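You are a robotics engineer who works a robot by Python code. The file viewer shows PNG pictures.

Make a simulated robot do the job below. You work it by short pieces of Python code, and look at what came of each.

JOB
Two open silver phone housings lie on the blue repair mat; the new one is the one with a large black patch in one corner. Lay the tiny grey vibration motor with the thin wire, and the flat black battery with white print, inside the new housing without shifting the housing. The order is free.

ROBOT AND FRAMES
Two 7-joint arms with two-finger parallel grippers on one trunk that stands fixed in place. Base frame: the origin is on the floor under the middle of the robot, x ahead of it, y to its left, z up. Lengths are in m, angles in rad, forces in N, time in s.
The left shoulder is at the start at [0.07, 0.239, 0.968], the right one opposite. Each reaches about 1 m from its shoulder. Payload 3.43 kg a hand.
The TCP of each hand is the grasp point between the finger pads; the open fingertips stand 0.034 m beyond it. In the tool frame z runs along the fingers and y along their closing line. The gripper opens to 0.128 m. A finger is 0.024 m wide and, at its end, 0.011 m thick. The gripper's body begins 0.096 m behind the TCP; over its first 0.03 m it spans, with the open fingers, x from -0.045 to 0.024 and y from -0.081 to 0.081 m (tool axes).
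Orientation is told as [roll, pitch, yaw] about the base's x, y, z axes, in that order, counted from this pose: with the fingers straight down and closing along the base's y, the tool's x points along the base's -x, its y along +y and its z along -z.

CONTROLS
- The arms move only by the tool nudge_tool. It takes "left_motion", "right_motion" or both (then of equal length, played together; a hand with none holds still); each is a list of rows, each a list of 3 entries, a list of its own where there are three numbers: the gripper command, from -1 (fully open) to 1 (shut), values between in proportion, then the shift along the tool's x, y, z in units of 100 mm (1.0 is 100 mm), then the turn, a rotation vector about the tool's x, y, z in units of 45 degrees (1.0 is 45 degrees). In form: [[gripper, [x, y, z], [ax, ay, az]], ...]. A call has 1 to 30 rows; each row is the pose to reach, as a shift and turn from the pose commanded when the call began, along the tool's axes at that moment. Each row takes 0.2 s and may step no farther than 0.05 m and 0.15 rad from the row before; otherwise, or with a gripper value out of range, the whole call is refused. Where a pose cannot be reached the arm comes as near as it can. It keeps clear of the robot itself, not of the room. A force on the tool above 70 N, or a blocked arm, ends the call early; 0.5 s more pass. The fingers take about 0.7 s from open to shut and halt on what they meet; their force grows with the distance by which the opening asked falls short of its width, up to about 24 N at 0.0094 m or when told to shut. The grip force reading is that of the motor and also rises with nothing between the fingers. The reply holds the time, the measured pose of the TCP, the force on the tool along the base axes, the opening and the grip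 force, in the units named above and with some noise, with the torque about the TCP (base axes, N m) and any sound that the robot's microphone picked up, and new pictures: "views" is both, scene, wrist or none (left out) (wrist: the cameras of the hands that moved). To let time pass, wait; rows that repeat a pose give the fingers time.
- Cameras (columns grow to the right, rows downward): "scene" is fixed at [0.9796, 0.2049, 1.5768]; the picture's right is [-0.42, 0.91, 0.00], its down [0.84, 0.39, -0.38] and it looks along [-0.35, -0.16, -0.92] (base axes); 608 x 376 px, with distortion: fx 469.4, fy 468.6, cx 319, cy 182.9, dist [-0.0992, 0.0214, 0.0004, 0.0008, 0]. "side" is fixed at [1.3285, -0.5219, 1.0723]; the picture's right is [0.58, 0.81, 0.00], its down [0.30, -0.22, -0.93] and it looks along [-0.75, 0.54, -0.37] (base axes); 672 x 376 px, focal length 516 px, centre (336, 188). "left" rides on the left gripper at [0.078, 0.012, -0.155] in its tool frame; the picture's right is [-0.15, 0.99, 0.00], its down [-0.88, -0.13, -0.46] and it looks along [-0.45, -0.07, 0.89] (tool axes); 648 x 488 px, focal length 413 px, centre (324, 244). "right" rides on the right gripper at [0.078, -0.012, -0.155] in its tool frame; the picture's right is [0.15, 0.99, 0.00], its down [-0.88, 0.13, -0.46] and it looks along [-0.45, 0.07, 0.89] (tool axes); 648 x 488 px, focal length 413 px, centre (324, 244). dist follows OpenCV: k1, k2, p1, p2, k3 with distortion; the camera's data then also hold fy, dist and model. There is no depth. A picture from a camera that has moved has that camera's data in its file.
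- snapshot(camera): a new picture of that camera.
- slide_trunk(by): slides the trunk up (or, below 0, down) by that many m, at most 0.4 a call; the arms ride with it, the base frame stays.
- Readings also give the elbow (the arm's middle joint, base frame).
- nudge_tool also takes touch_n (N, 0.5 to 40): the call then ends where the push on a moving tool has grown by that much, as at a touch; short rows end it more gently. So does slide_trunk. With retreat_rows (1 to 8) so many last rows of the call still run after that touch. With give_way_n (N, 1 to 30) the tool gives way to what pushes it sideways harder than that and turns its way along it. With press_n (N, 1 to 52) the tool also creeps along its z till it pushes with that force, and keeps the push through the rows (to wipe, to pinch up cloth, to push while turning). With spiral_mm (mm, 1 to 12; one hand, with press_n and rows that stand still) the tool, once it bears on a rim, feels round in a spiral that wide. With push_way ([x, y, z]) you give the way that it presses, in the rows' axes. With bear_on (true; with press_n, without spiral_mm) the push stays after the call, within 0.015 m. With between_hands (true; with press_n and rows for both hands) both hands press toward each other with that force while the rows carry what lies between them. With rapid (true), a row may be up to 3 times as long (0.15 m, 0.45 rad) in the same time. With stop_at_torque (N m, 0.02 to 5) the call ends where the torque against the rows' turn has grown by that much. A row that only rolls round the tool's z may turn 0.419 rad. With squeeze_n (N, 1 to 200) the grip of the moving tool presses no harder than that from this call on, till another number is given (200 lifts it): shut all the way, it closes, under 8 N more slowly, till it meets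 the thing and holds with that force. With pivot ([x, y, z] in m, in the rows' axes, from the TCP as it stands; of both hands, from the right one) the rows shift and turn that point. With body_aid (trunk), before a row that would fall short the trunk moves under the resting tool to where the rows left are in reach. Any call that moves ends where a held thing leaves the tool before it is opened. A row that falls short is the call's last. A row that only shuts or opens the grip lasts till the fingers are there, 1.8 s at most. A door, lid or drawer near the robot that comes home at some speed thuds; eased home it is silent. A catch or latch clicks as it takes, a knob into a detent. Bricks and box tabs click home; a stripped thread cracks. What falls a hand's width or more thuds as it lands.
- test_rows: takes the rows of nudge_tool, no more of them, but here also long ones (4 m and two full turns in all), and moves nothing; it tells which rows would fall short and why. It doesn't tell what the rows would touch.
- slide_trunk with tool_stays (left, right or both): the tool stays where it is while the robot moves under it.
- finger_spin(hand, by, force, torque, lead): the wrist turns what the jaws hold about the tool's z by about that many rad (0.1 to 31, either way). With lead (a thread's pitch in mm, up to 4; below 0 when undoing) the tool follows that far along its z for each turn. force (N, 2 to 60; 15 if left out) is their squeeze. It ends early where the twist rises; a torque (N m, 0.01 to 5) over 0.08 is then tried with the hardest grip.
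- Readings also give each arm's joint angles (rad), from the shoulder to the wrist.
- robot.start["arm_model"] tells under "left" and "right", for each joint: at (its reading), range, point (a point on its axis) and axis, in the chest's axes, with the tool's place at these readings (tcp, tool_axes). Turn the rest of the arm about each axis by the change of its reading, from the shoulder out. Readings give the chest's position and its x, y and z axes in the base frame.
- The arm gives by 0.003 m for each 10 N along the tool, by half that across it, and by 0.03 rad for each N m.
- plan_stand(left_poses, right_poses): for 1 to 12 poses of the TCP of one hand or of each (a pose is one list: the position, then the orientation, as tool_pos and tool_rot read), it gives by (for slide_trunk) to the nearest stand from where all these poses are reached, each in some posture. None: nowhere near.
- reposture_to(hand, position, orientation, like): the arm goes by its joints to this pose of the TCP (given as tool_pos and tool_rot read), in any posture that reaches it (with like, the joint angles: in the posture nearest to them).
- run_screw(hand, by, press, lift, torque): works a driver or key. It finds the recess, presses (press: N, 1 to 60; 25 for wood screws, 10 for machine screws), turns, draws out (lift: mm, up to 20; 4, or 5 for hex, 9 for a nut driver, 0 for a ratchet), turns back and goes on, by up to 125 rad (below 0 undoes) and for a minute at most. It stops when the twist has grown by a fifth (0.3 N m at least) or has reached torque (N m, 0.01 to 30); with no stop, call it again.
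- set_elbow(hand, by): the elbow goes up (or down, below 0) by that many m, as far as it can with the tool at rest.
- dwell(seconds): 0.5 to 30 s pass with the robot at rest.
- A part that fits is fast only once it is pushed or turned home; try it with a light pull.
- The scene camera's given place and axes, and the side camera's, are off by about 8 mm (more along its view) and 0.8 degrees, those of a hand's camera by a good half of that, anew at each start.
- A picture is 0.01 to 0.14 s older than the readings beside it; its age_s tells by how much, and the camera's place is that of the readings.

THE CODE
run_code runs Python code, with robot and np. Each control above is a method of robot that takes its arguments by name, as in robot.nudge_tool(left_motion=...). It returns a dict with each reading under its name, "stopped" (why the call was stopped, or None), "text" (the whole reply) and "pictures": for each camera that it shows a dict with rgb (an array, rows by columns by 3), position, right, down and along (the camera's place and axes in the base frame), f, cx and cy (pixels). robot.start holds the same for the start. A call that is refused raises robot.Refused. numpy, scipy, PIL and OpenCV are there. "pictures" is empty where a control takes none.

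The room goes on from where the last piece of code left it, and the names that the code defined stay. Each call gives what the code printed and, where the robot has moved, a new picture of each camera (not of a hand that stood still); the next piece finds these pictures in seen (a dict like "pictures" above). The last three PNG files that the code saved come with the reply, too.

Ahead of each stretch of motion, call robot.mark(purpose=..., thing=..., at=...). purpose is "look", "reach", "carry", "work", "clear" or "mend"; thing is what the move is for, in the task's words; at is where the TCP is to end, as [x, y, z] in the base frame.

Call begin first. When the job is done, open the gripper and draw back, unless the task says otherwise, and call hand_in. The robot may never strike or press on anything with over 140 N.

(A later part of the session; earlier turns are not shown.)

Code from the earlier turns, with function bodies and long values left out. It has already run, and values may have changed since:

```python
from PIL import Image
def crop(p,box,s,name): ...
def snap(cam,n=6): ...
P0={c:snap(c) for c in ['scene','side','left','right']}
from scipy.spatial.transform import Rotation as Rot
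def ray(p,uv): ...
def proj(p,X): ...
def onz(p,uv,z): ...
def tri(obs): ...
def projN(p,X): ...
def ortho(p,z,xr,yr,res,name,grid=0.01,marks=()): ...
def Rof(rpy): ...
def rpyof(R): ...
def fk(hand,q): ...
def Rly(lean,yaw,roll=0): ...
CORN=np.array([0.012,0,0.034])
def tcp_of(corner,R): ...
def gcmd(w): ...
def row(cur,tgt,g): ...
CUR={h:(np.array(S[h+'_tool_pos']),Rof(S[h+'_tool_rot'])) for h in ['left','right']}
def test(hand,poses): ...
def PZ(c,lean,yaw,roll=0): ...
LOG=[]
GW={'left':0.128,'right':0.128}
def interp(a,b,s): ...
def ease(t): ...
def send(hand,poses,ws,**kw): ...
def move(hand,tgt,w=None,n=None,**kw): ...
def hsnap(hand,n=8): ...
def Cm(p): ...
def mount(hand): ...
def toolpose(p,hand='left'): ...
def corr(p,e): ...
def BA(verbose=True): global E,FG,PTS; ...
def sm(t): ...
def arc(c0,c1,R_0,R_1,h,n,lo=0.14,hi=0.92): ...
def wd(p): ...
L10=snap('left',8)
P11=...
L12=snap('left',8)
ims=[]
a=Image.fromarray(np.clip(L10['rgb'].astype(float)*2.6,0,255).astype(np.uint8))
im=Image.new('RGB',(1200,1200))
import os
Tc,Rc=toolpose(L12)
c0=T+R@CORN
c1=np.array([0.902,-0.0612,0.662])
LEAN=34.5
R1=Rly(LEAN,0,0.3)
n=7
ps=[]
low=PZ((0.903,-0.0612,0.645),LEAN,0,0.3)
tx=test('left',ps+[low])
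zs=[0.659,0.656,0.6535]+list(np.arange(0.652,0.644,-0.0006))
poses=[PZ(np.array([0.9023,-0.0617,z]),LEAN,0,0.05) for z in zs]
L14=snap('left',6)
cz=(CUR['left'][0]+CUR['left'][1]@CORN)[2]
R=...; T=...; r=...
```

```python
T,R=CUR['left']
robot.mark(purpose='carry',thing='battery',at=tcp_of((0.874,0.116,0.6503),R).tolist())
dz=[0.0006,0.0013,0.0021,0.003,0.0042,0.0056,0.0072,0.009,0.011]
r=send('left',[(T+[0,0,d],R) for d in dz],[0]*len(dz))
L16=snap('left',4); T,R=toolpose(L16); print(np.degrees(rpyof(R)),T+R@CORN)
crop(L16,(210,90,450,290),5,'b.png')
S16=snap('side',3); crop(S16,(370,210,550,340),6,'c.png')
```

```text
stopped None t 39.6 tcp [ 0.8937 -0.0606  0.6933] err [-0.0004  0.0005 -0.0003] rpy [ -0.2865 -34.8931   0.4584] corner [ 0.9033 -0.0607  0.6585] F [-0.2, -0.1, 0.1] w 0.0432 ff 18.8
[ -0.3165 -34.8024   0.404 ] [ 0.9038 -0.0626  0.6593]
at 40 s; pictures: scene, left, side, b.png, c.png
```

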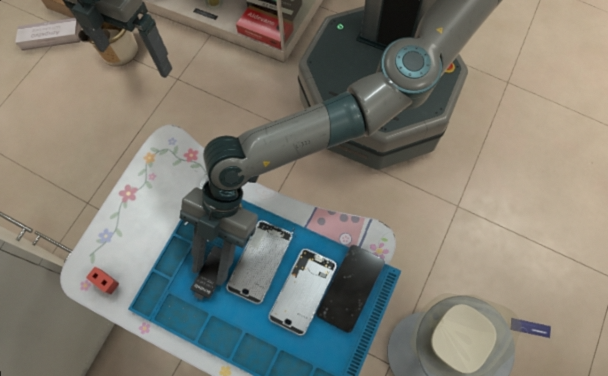

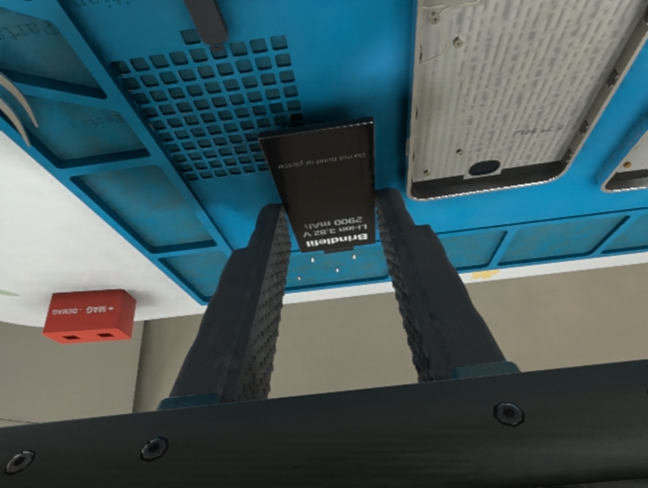

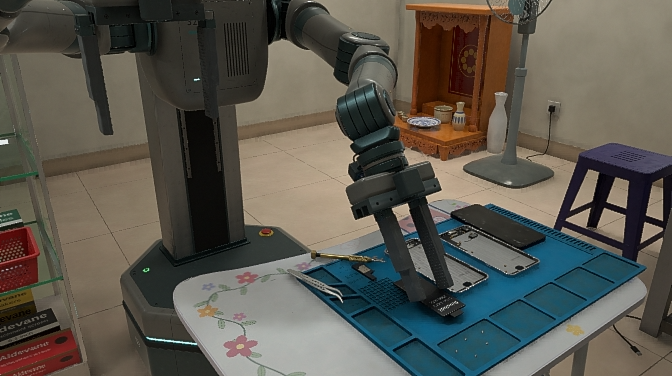

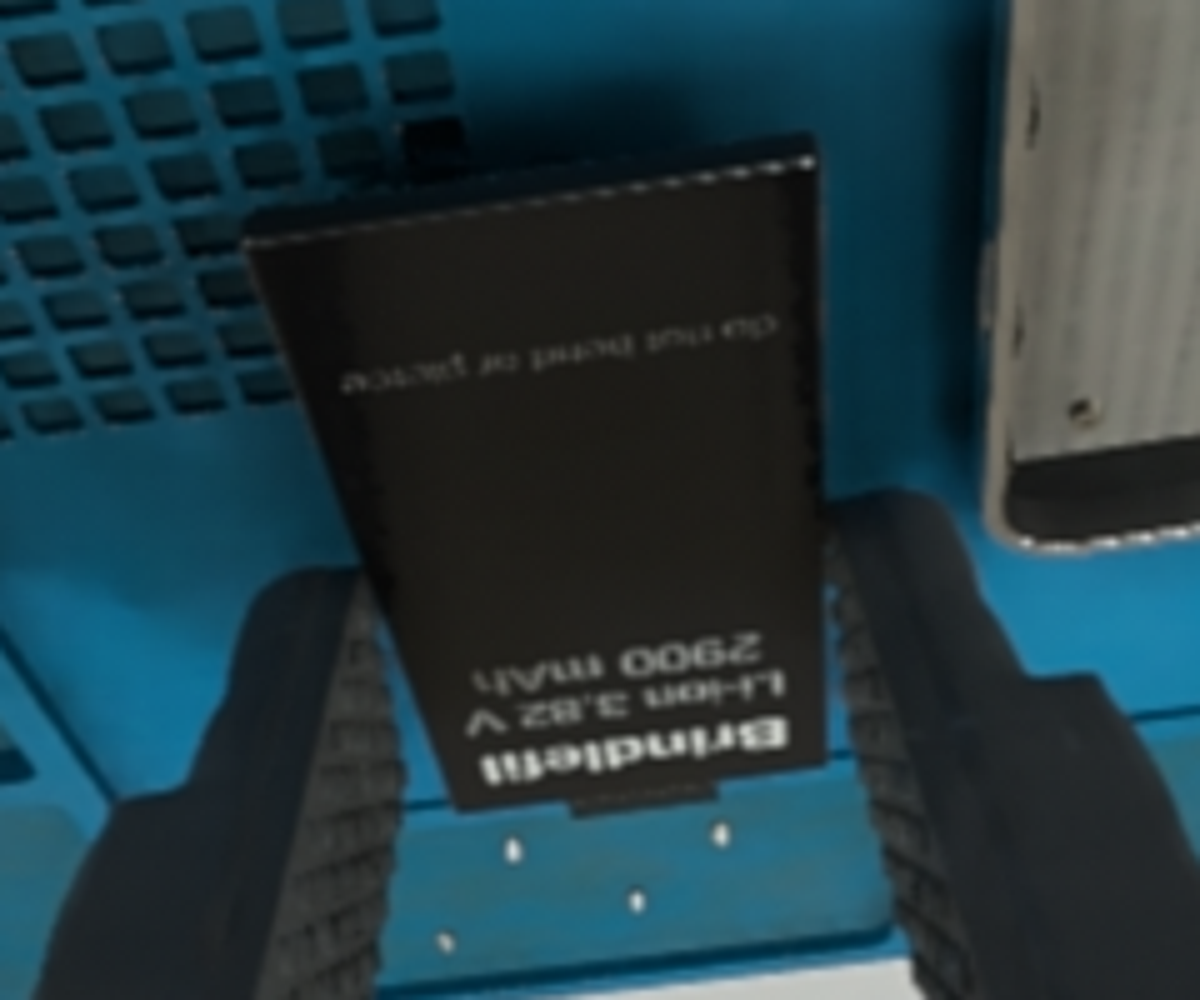

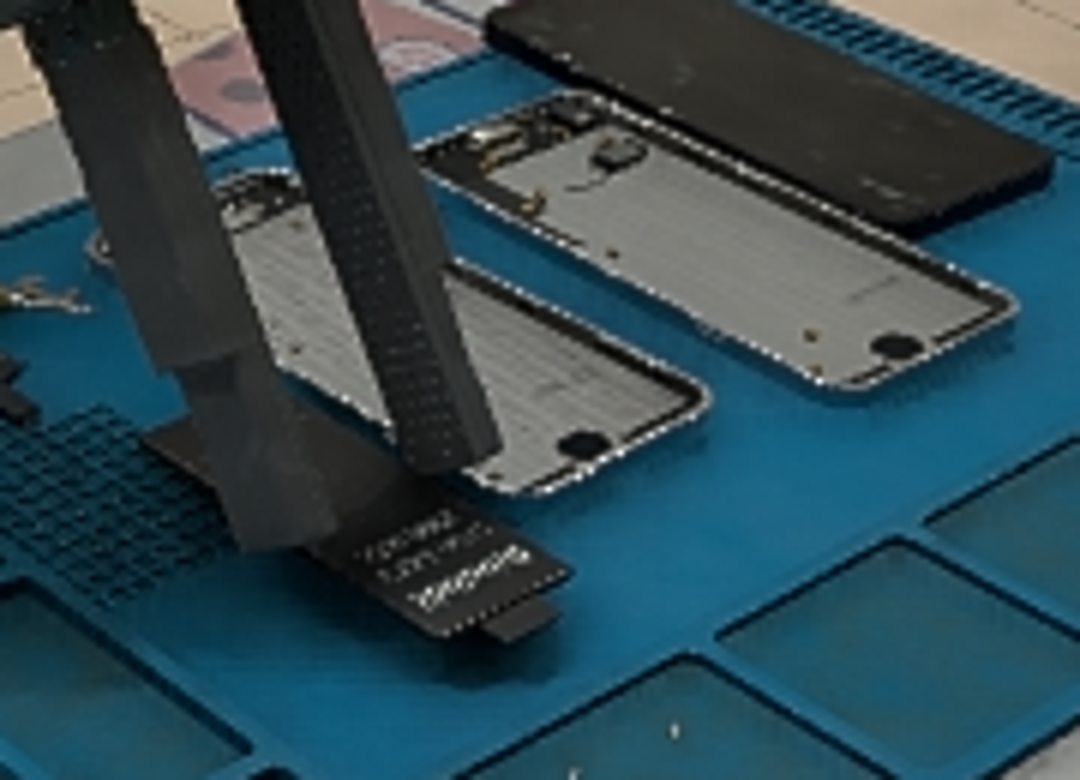

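```python
T,R=CUR['left']; c0=T+R@CORN; c1=np.array([0.8740,0.1160,0.662])
R1=Rot.from_euler('z',np.radians(-1.0)).as_matrix()@R
n=18; ps=[]
for i in range(n):
    t=(i+1)/n; s=sm((t-0.06)/0.94); c=c0+(c1-c0)*s
    c[2]=c0[2]+(0.670-c0[2])*np.sin(min(t/0.3,1)*np.pi/2)+(c1[2]-0.670)*sm((t-0.7)/0.3)
    Ri=interp((c0,R),(c1,R1),s)[1]; ps.append((tcp_of(c,Ri),Ri))
tx=test('left',ps); print(tx)
if tx.startswith('every'):
    r=send('left',ps,[0]*n)
    L17=snap('left',8); T,R=toolpose(L17); print(np.degrees(rpyof(R)),T+R@CORN,r['left_joint angles'],r['chest position'])
    crop(L17,(170,10,470,290),4,'a.png')
    ortho(corr(L17,E['left']),0.6558,(0.80,0.96),(0.06,0.17),0.00014,'b.png',grid=0.005)
    P17={c:snap(c) for c in ['scene','side']}
    crop(P17['side'],(420,190,570,300),7,'c.png')
```

```text
every row is in reach
stopped None t 44.5 tcp [0.8636 0.1175 0.6954] err [-0.001   0.0014 -0.0014] rpy [ -0.4584 -34.4921  -0.4584] corner [0.873  0.1172 0.6606] F [-0.4, 0.4, -1.0] w 0.0432 ff 19.0
[ -0.3578 -34.4565  -0.6485] [0.8725 0.1144 0.6622] [1.407, 0.34, -1.47, 1.201, 0.934, -1.164, 0.946] [0.0032, -0.0013, 0.969]
at 45 s; pictures: scene, left, side, a.png, b.png, c.png
```

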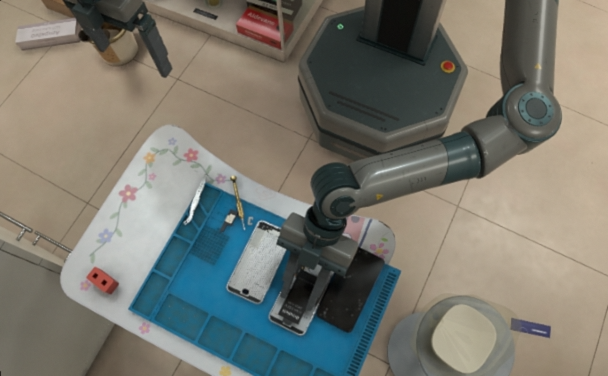

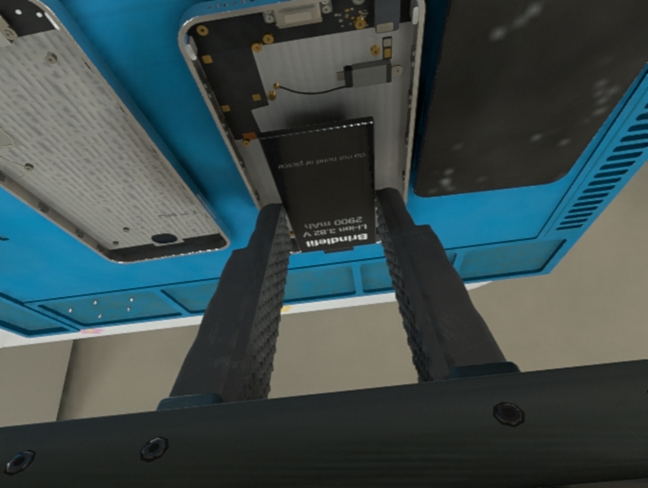

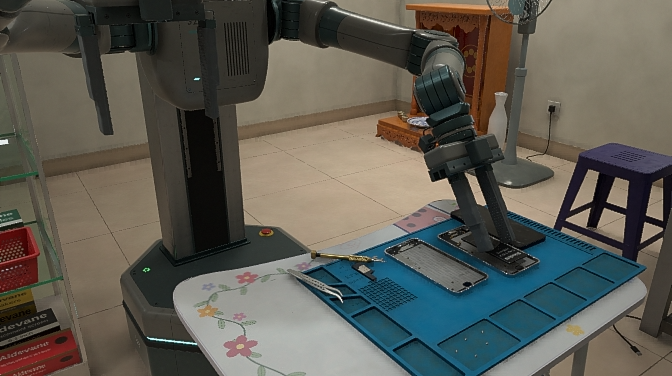

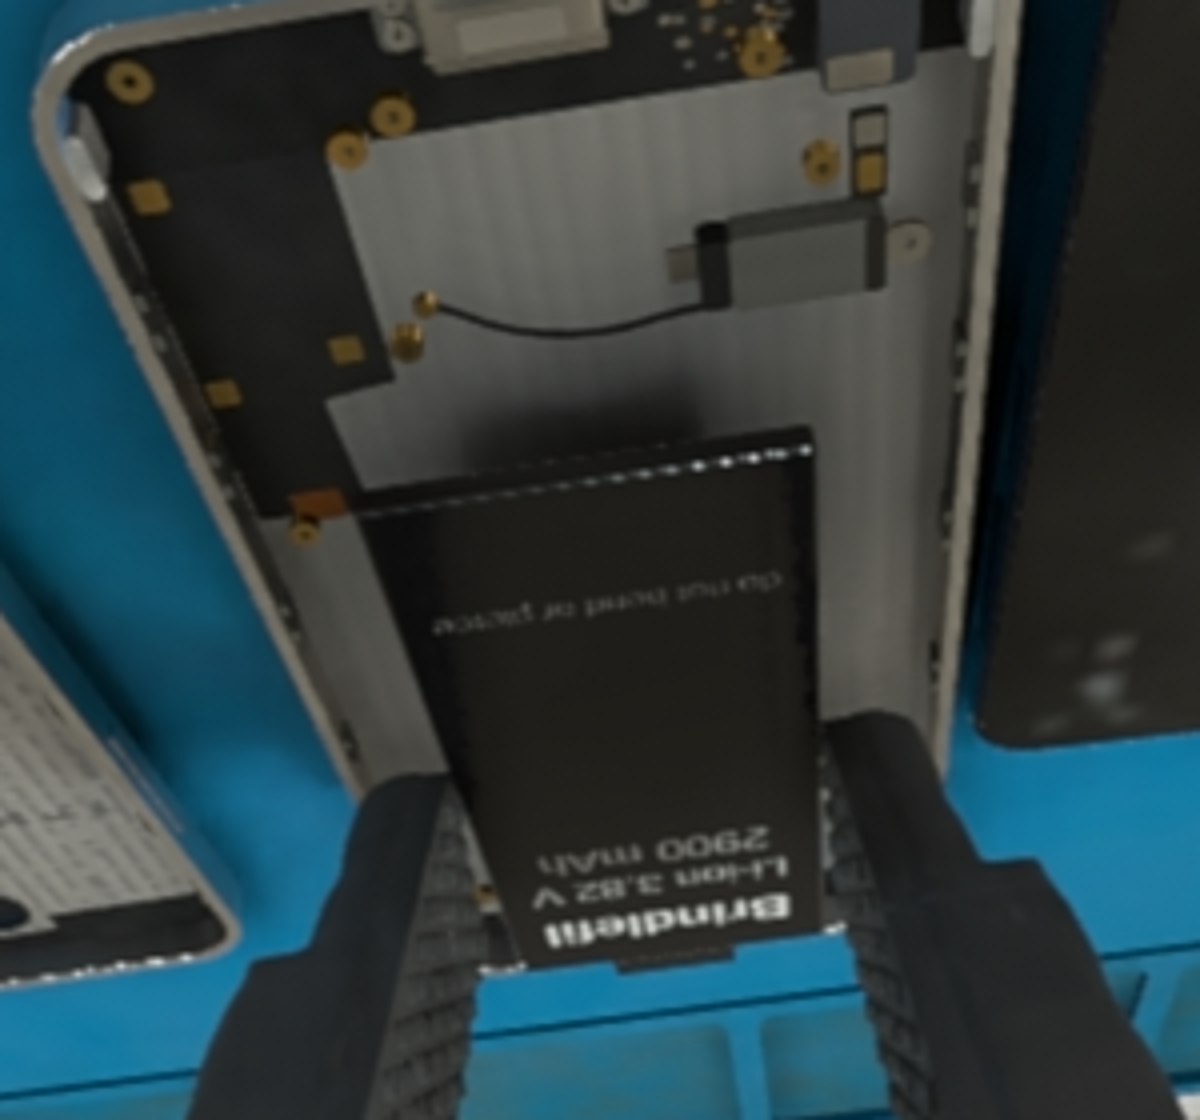

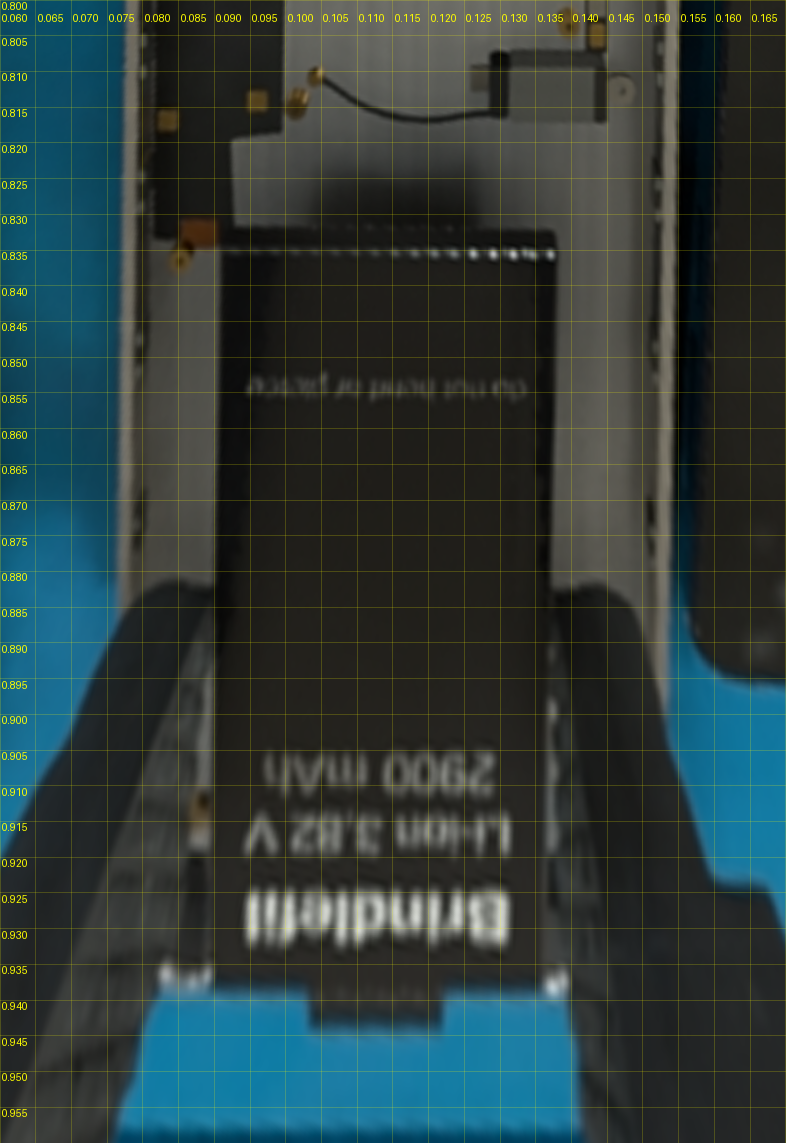

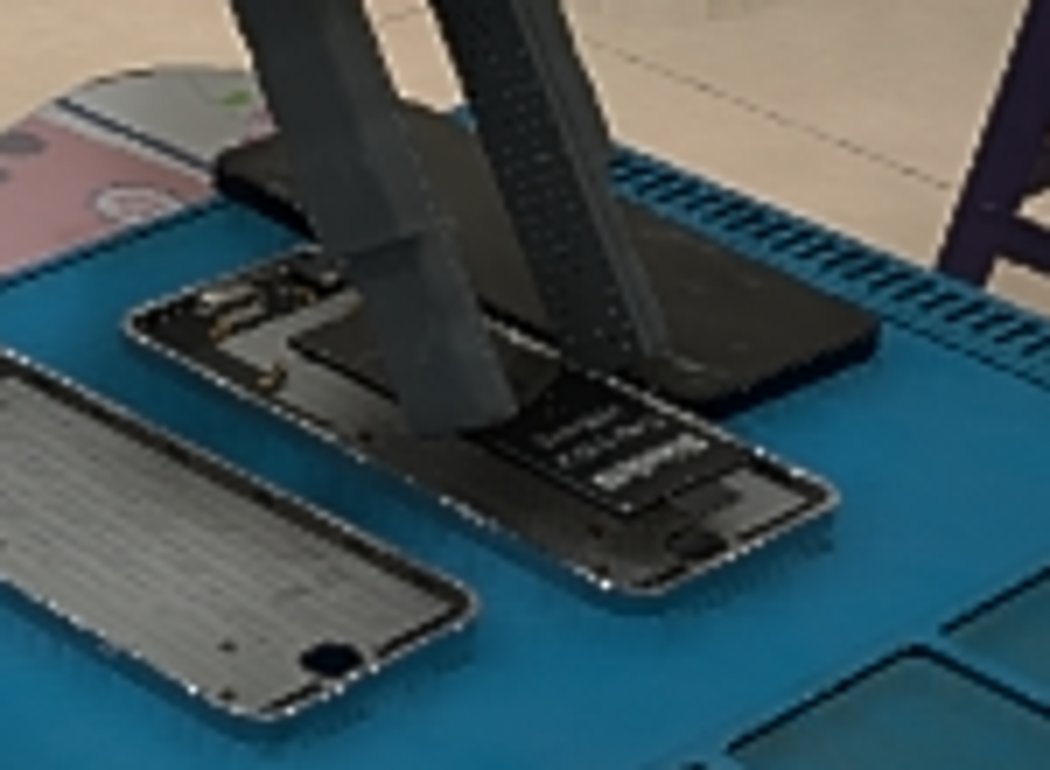

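```python
c17=corr(L17,E['left']); T,R=toolpose(L17); cz=(T+R@CORN)[2]
print('battery',[onz(c17,(170+u/4,10+v/4),cz+0.003) for u,v in [(356,515),(814,448),(822,932),(527,968)]])
T,R=CUR['left']; c0=T+R@CORN
R1=Rot.from_euler('xyz',np.radians([0.12,-0.3,-0.1])).as_matrix()@R
zs=[0.6605,0.6585,0.6565,0.655]+list(np.arange(0.654,0.6465,-0.0005))
poses=[(tcp_of((c0[0]+0.0003,c0[1]+0.0008,z),R1),R1) for z in zs]
r=send('left',poses,[0]*len(poses),touch_n=2.0)
L18=snap('left',8); T,R=toolpose(L18); print(np.degrees(rpyof(R)),T+R@CORN,r['left_wrist_torque'])
crop(L18,(170,10,470,290),4,'a.png')
ortho(corr(L18,E['left']),0.6555,(0.80,0.96),(0.06,0.17),0.00014,'b.png',grid=0.005)
P18={c:snap(c) for c in ['scene','side']}
crop(P18['side'],(420,190,570,300),7,'c.png')
```

```text
battery [array([0.8251, 0.0938, 0.6652]), array([0.8257, 0.1369, 0.6652]), array([0.9205, 0.135 , 0.6652]), array([0.9196, 0.0925, 0.6652])]
stopped stopped in row 12 (left hand): the force on the tool changed by as much as was asked; the commanded pose now lies on the row's line, as far along as the tool got t 47.4 tcp [0.8633 0.1144 0.6868] err [-0.0015 -0.0025  0.0055] rpy [ -0.0573 -35.065   -0.6875] corner [0.873  0.1142 0.6521] F [-0.3, 0.1, 0.7] w 0.0432 ff 18.2
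[ -0.1412 -34.8602  -0.7485] [0.874  0.1138 0.6525] [-0.02, -0.04, 0.0]
at 47 s; pictures: scene, left, side, a.png, b.png, c.png
```

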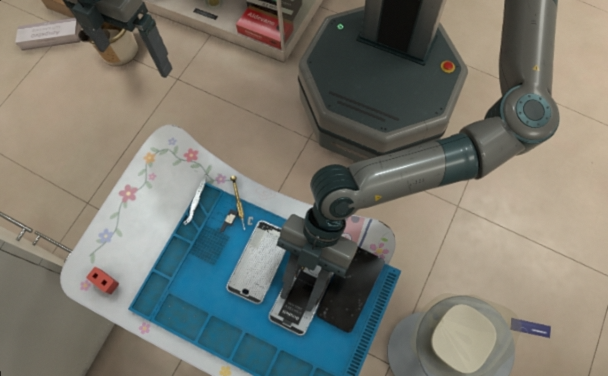

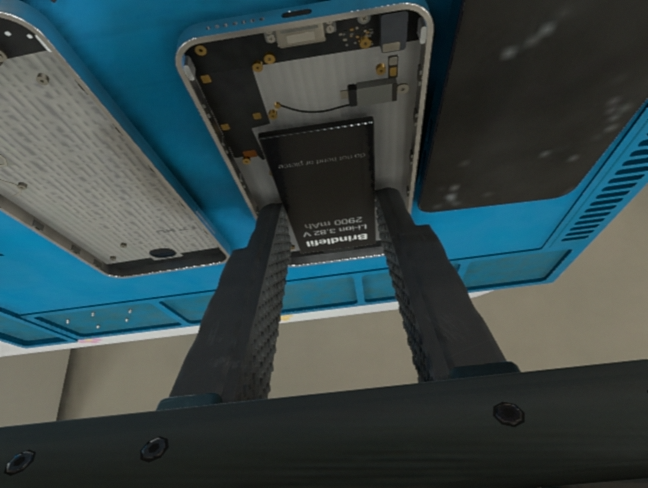

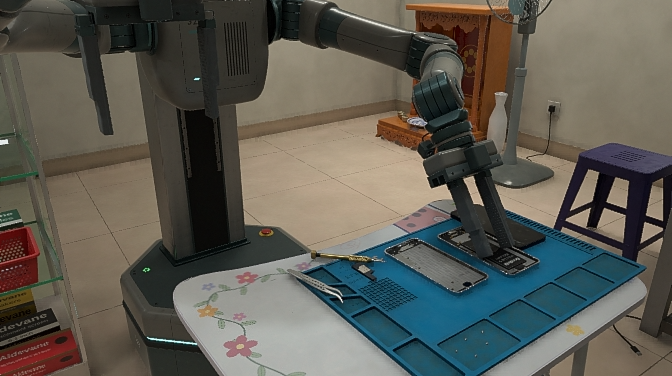

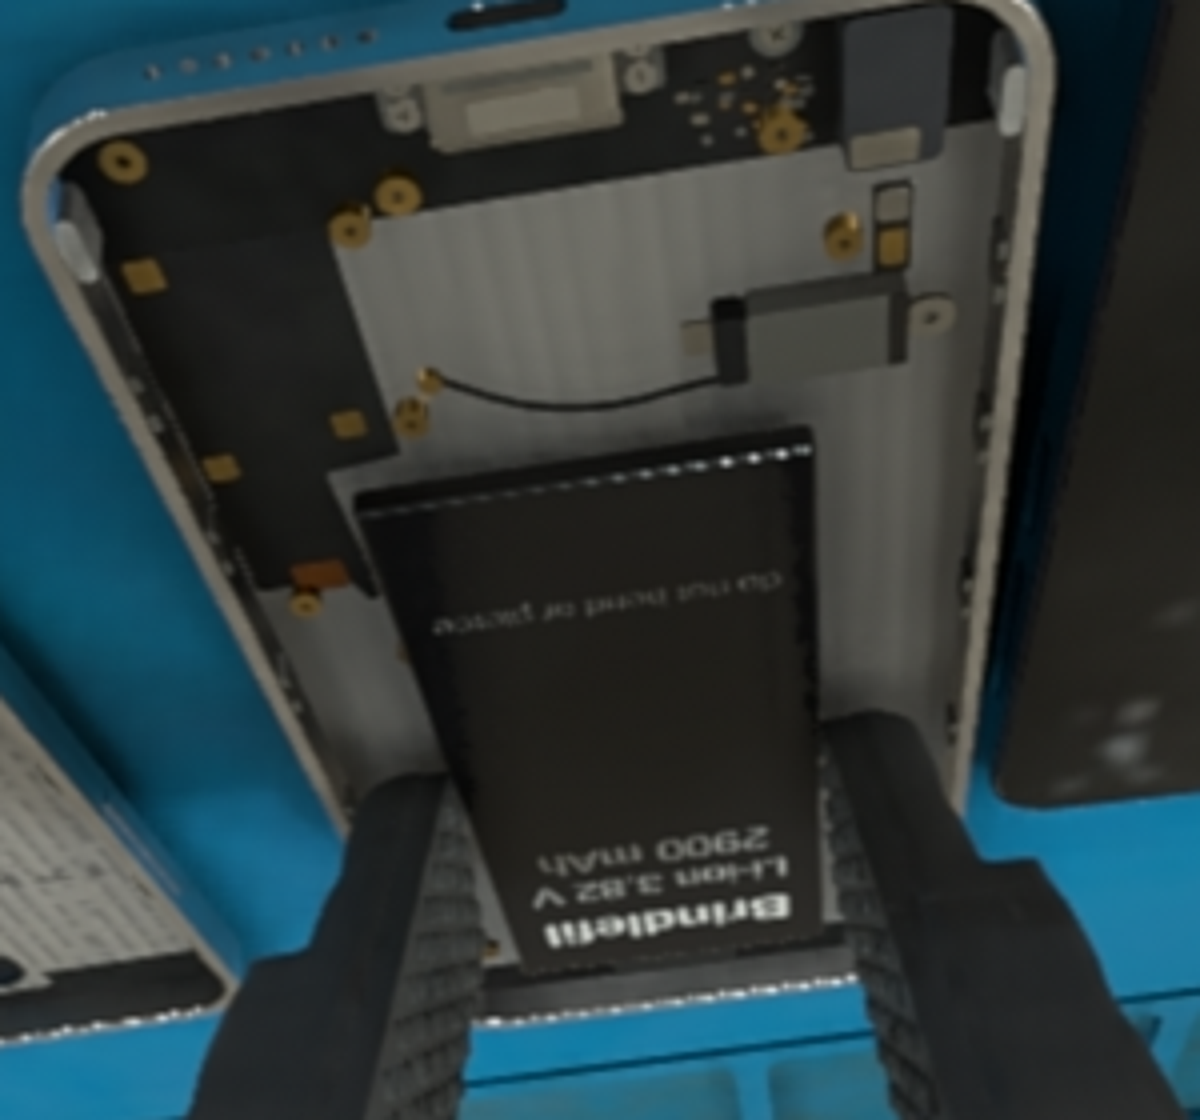

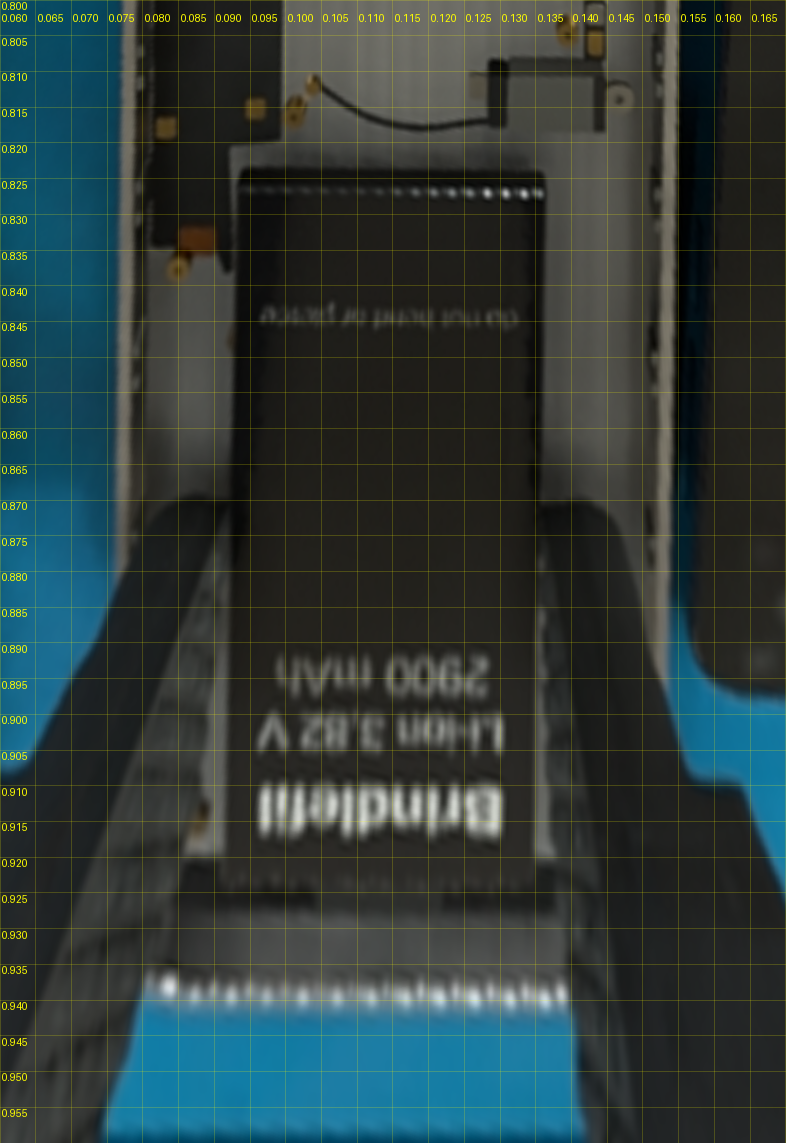

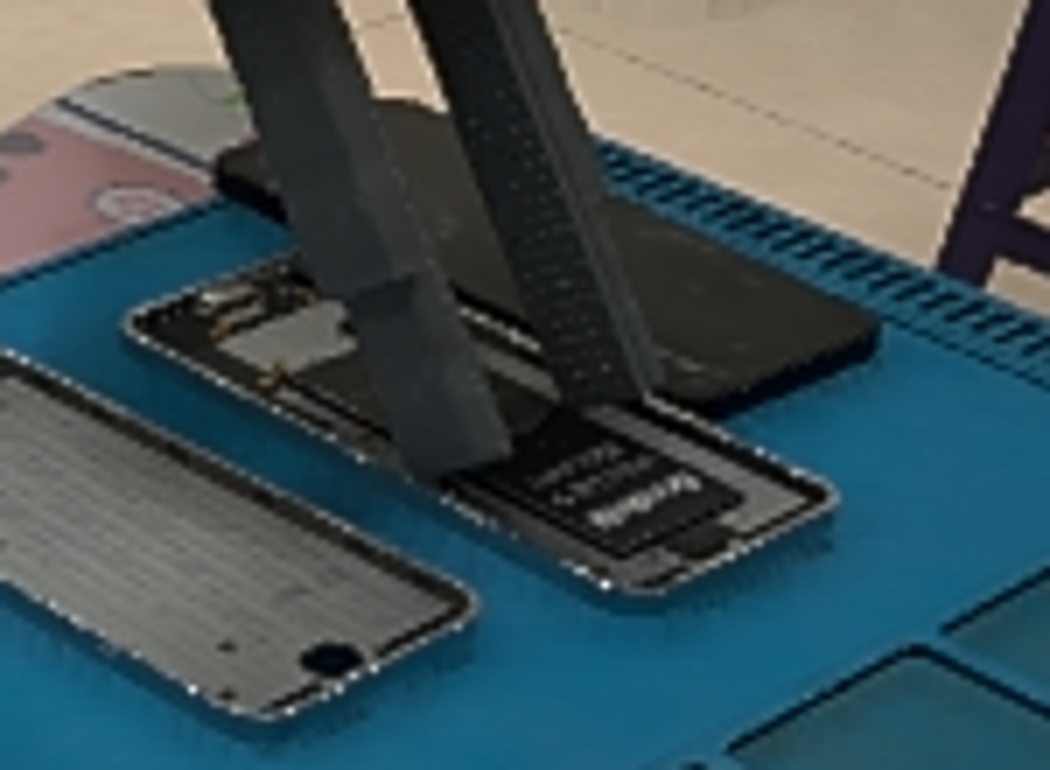

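```python
CUR['left']=toolpose(L18); T,R=CUR['left']
PR=np.array([0.012,-0.0336,0.034]); pr=T+R@PR
steps=[(0.0002,0.0006,0.8),(0.0005,0.0008,2.2),(0.0008,0.0008,3.8),(0.0012,0.0008,5.4),(0.002,0.0007,6.6),(0.004,0.0005,7),(0.007,0.0002,7),(0.010,-0.0001,7),(0.0125,-0.0005,7),(0.0136,-0.001,7),(0.0136,-0.0013,7)]
ps=[]
for dy,dz,ro in steps:
    Ri=Rot.from_euler('x',np.radians(ro)).as_matrix()@R; ps.append((pr+[0,dy,dz]-Ri@PR,Ri))
tx=test('left',ps); print(tx)
robot.mark(purpose='carry',thing='battery',at=ps[-1][0].tolist())
r=send('left',ps,[0]*len(ps),touch_n=2.0)
L19=snap('left',8); T,R=toolpose(L19); print(np.degrees(rpyof(R)),T+R@CORN,T+R@PR,r['left_wrist_torque'])
crop(L19,(170,10,470,290),4,'a.png')
ortho(corr(L19,E['left']),0.6555,(0.80,0.96),(0.06,0.17),0.00014,'b.png',grid=0.005)
P19={c:snap(c) for c in ['scene','side']}
crop(P19['side'],(420,190,570,300),7,'c.png')
T8,R8=toolpose(L18); c18=corr(L18,E['left'])
bt=[R8.T@(onz(c18,(170+u/4,10+v/4),0.6555)-T8) for u,v in [(356,515),(814,448),(822,932),(527,968)]]
print(np.array([T+R@b for b in bt]))
```

```text
every row is in reach
stopped None t 49.8 tcp [0.8635 0.1256 0.689 ] err [-0.0009  0.0025 -0.0009] rpy [  8.4225 -34.6639  -5.5577] corner [0.8732 0.1297 0.6545] F [0.1, -0.7, -0.5] w 0.0432 ff 18.0
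[  8.3808 -34.4617  -5.6024] [0.8743 0.1285 0.6546] [0.8738 0.0951 0.6505] [-0.01, 0.0, -0.01]
[[0.8265 0.1077 0.655 ]
 [0.8272 0.1504 0.6603]
 [0.9231 0.1486 0.66  ]
 [0.922  0.1062 0.6548]]
at 50 s; pictures: scene, left, side, a.png, b.png, c.png
```

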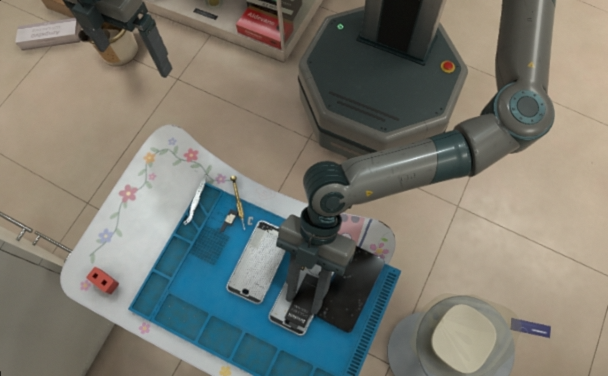

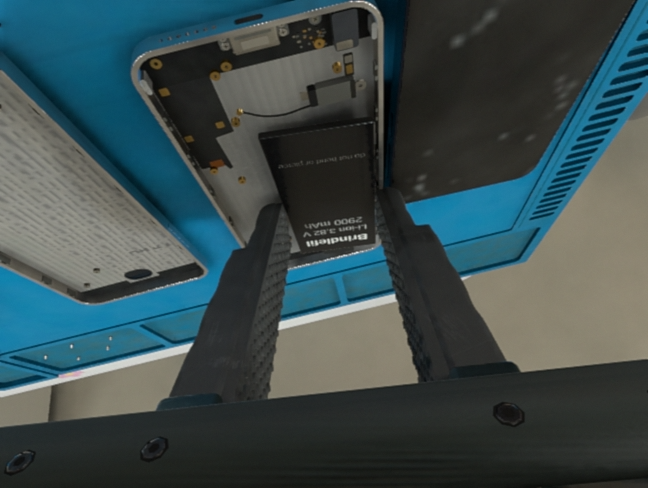

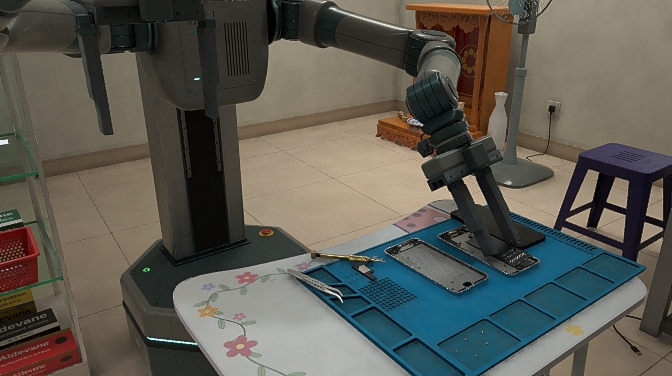

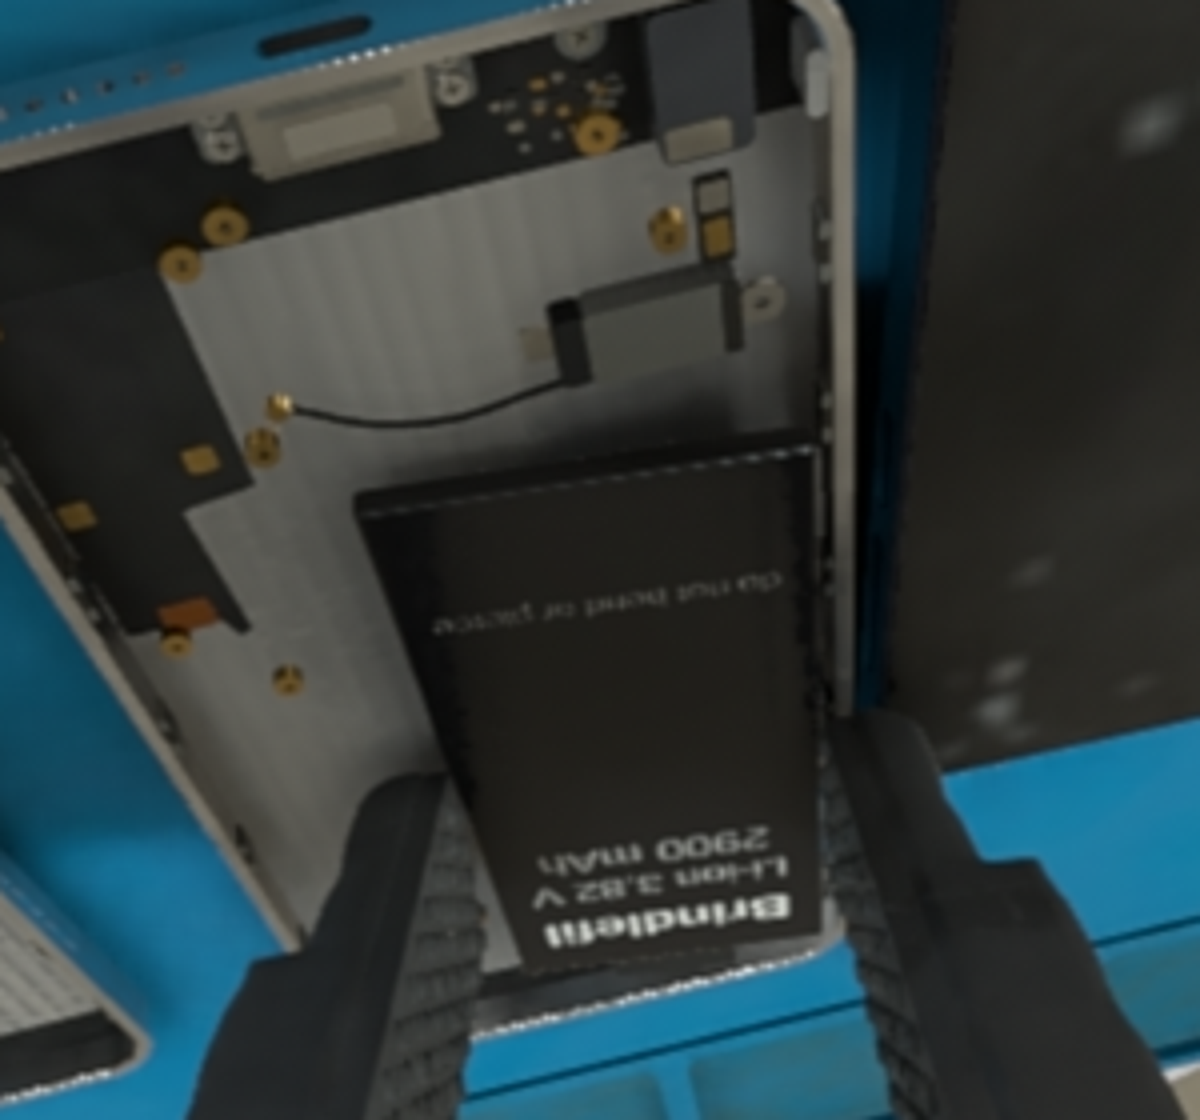

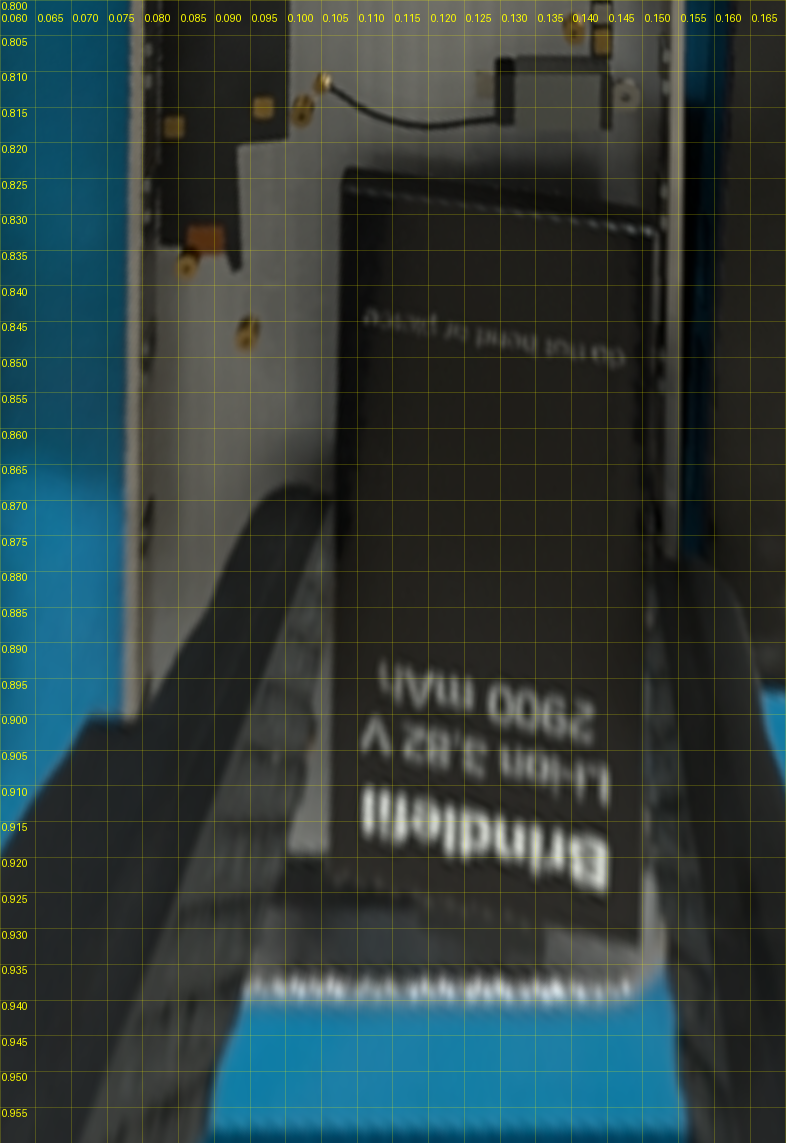

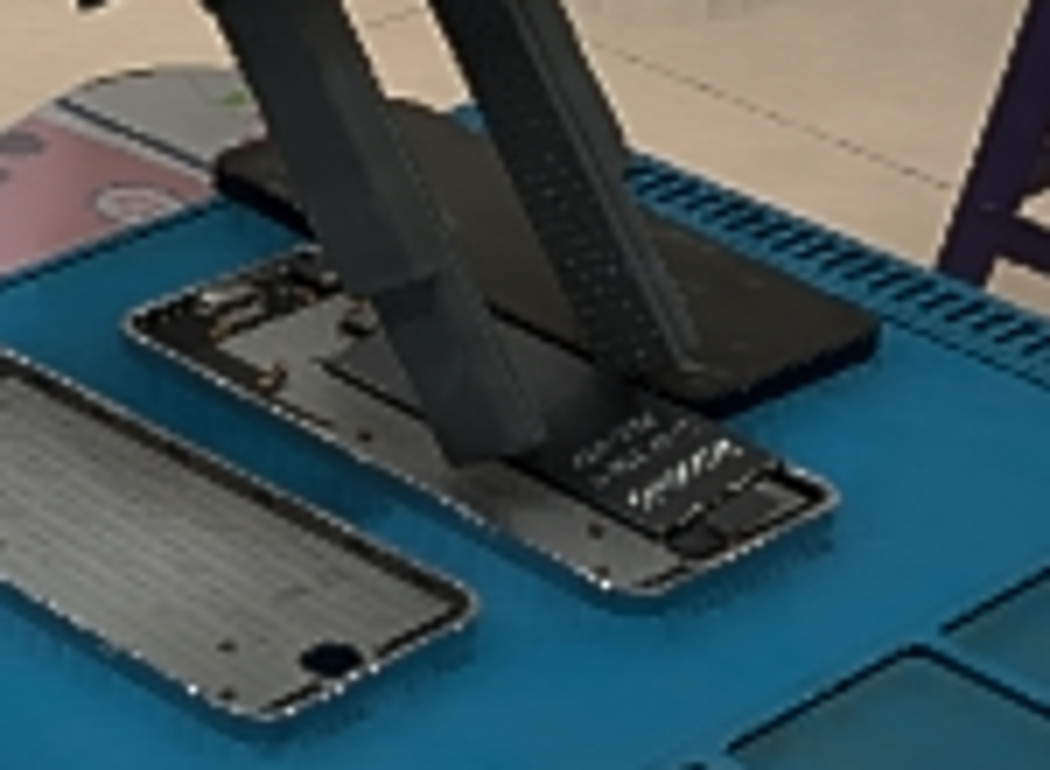

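```python
T,R=CUR['left']
robot.mark(purpose='clear',thing='battery',at=(T+[0,0,0.025]).tolist())
dz=[0.0,0.0,0.0004,0.003,0.008,0.016,0.025]
r=send('left',[(T+[0,0,d],R) for d in dz],[0.0478]*len(dz))
print(r['text'][-200:])
L20=snap('left',8); T,R=toolpose(L20); print(np.degrees(rpyof(R)),T+R@CORN)
crop(L20,(130,0,430,280),4,'a.png')
ortho(corr(L20,E['left']),0.6535,(0.79,0.96),(0.06,0.17),0.00015,'b.png',grid=0.005)
P20={c:snap(c) for c in ['scene','side']}
crop(P20['side'],(420,190,570,300),7,'c.png')
```

```text
stopped None t 51.9 tcp [0.8639 0.1243 0.7137] err [-0.0005  0.0012 -0.0012] rpy [  8.3652 -34.5494  -5.615 ] corner [0.8735 0.1283 0.6792] F [0.2, -0.3, -0.1] w 0.048 ff 0.0
out the tool's z of: [4.014, -2.967]
trunk travel left (down, up): [-0.449, 0.491]
chest position: [0.003, -0.0013, 0.969]
chest axes: [[1.0, 0.0, -0.0049], [0.0, 1.0, 0.0009], [0.0049, -0.0009, 1.0]]
[  8.4143 -34.463   -5.6622] [0.874  0.1301 0.6798]
at 52 s; pictures: scene, left, side, a.png, b.png, c.png
```

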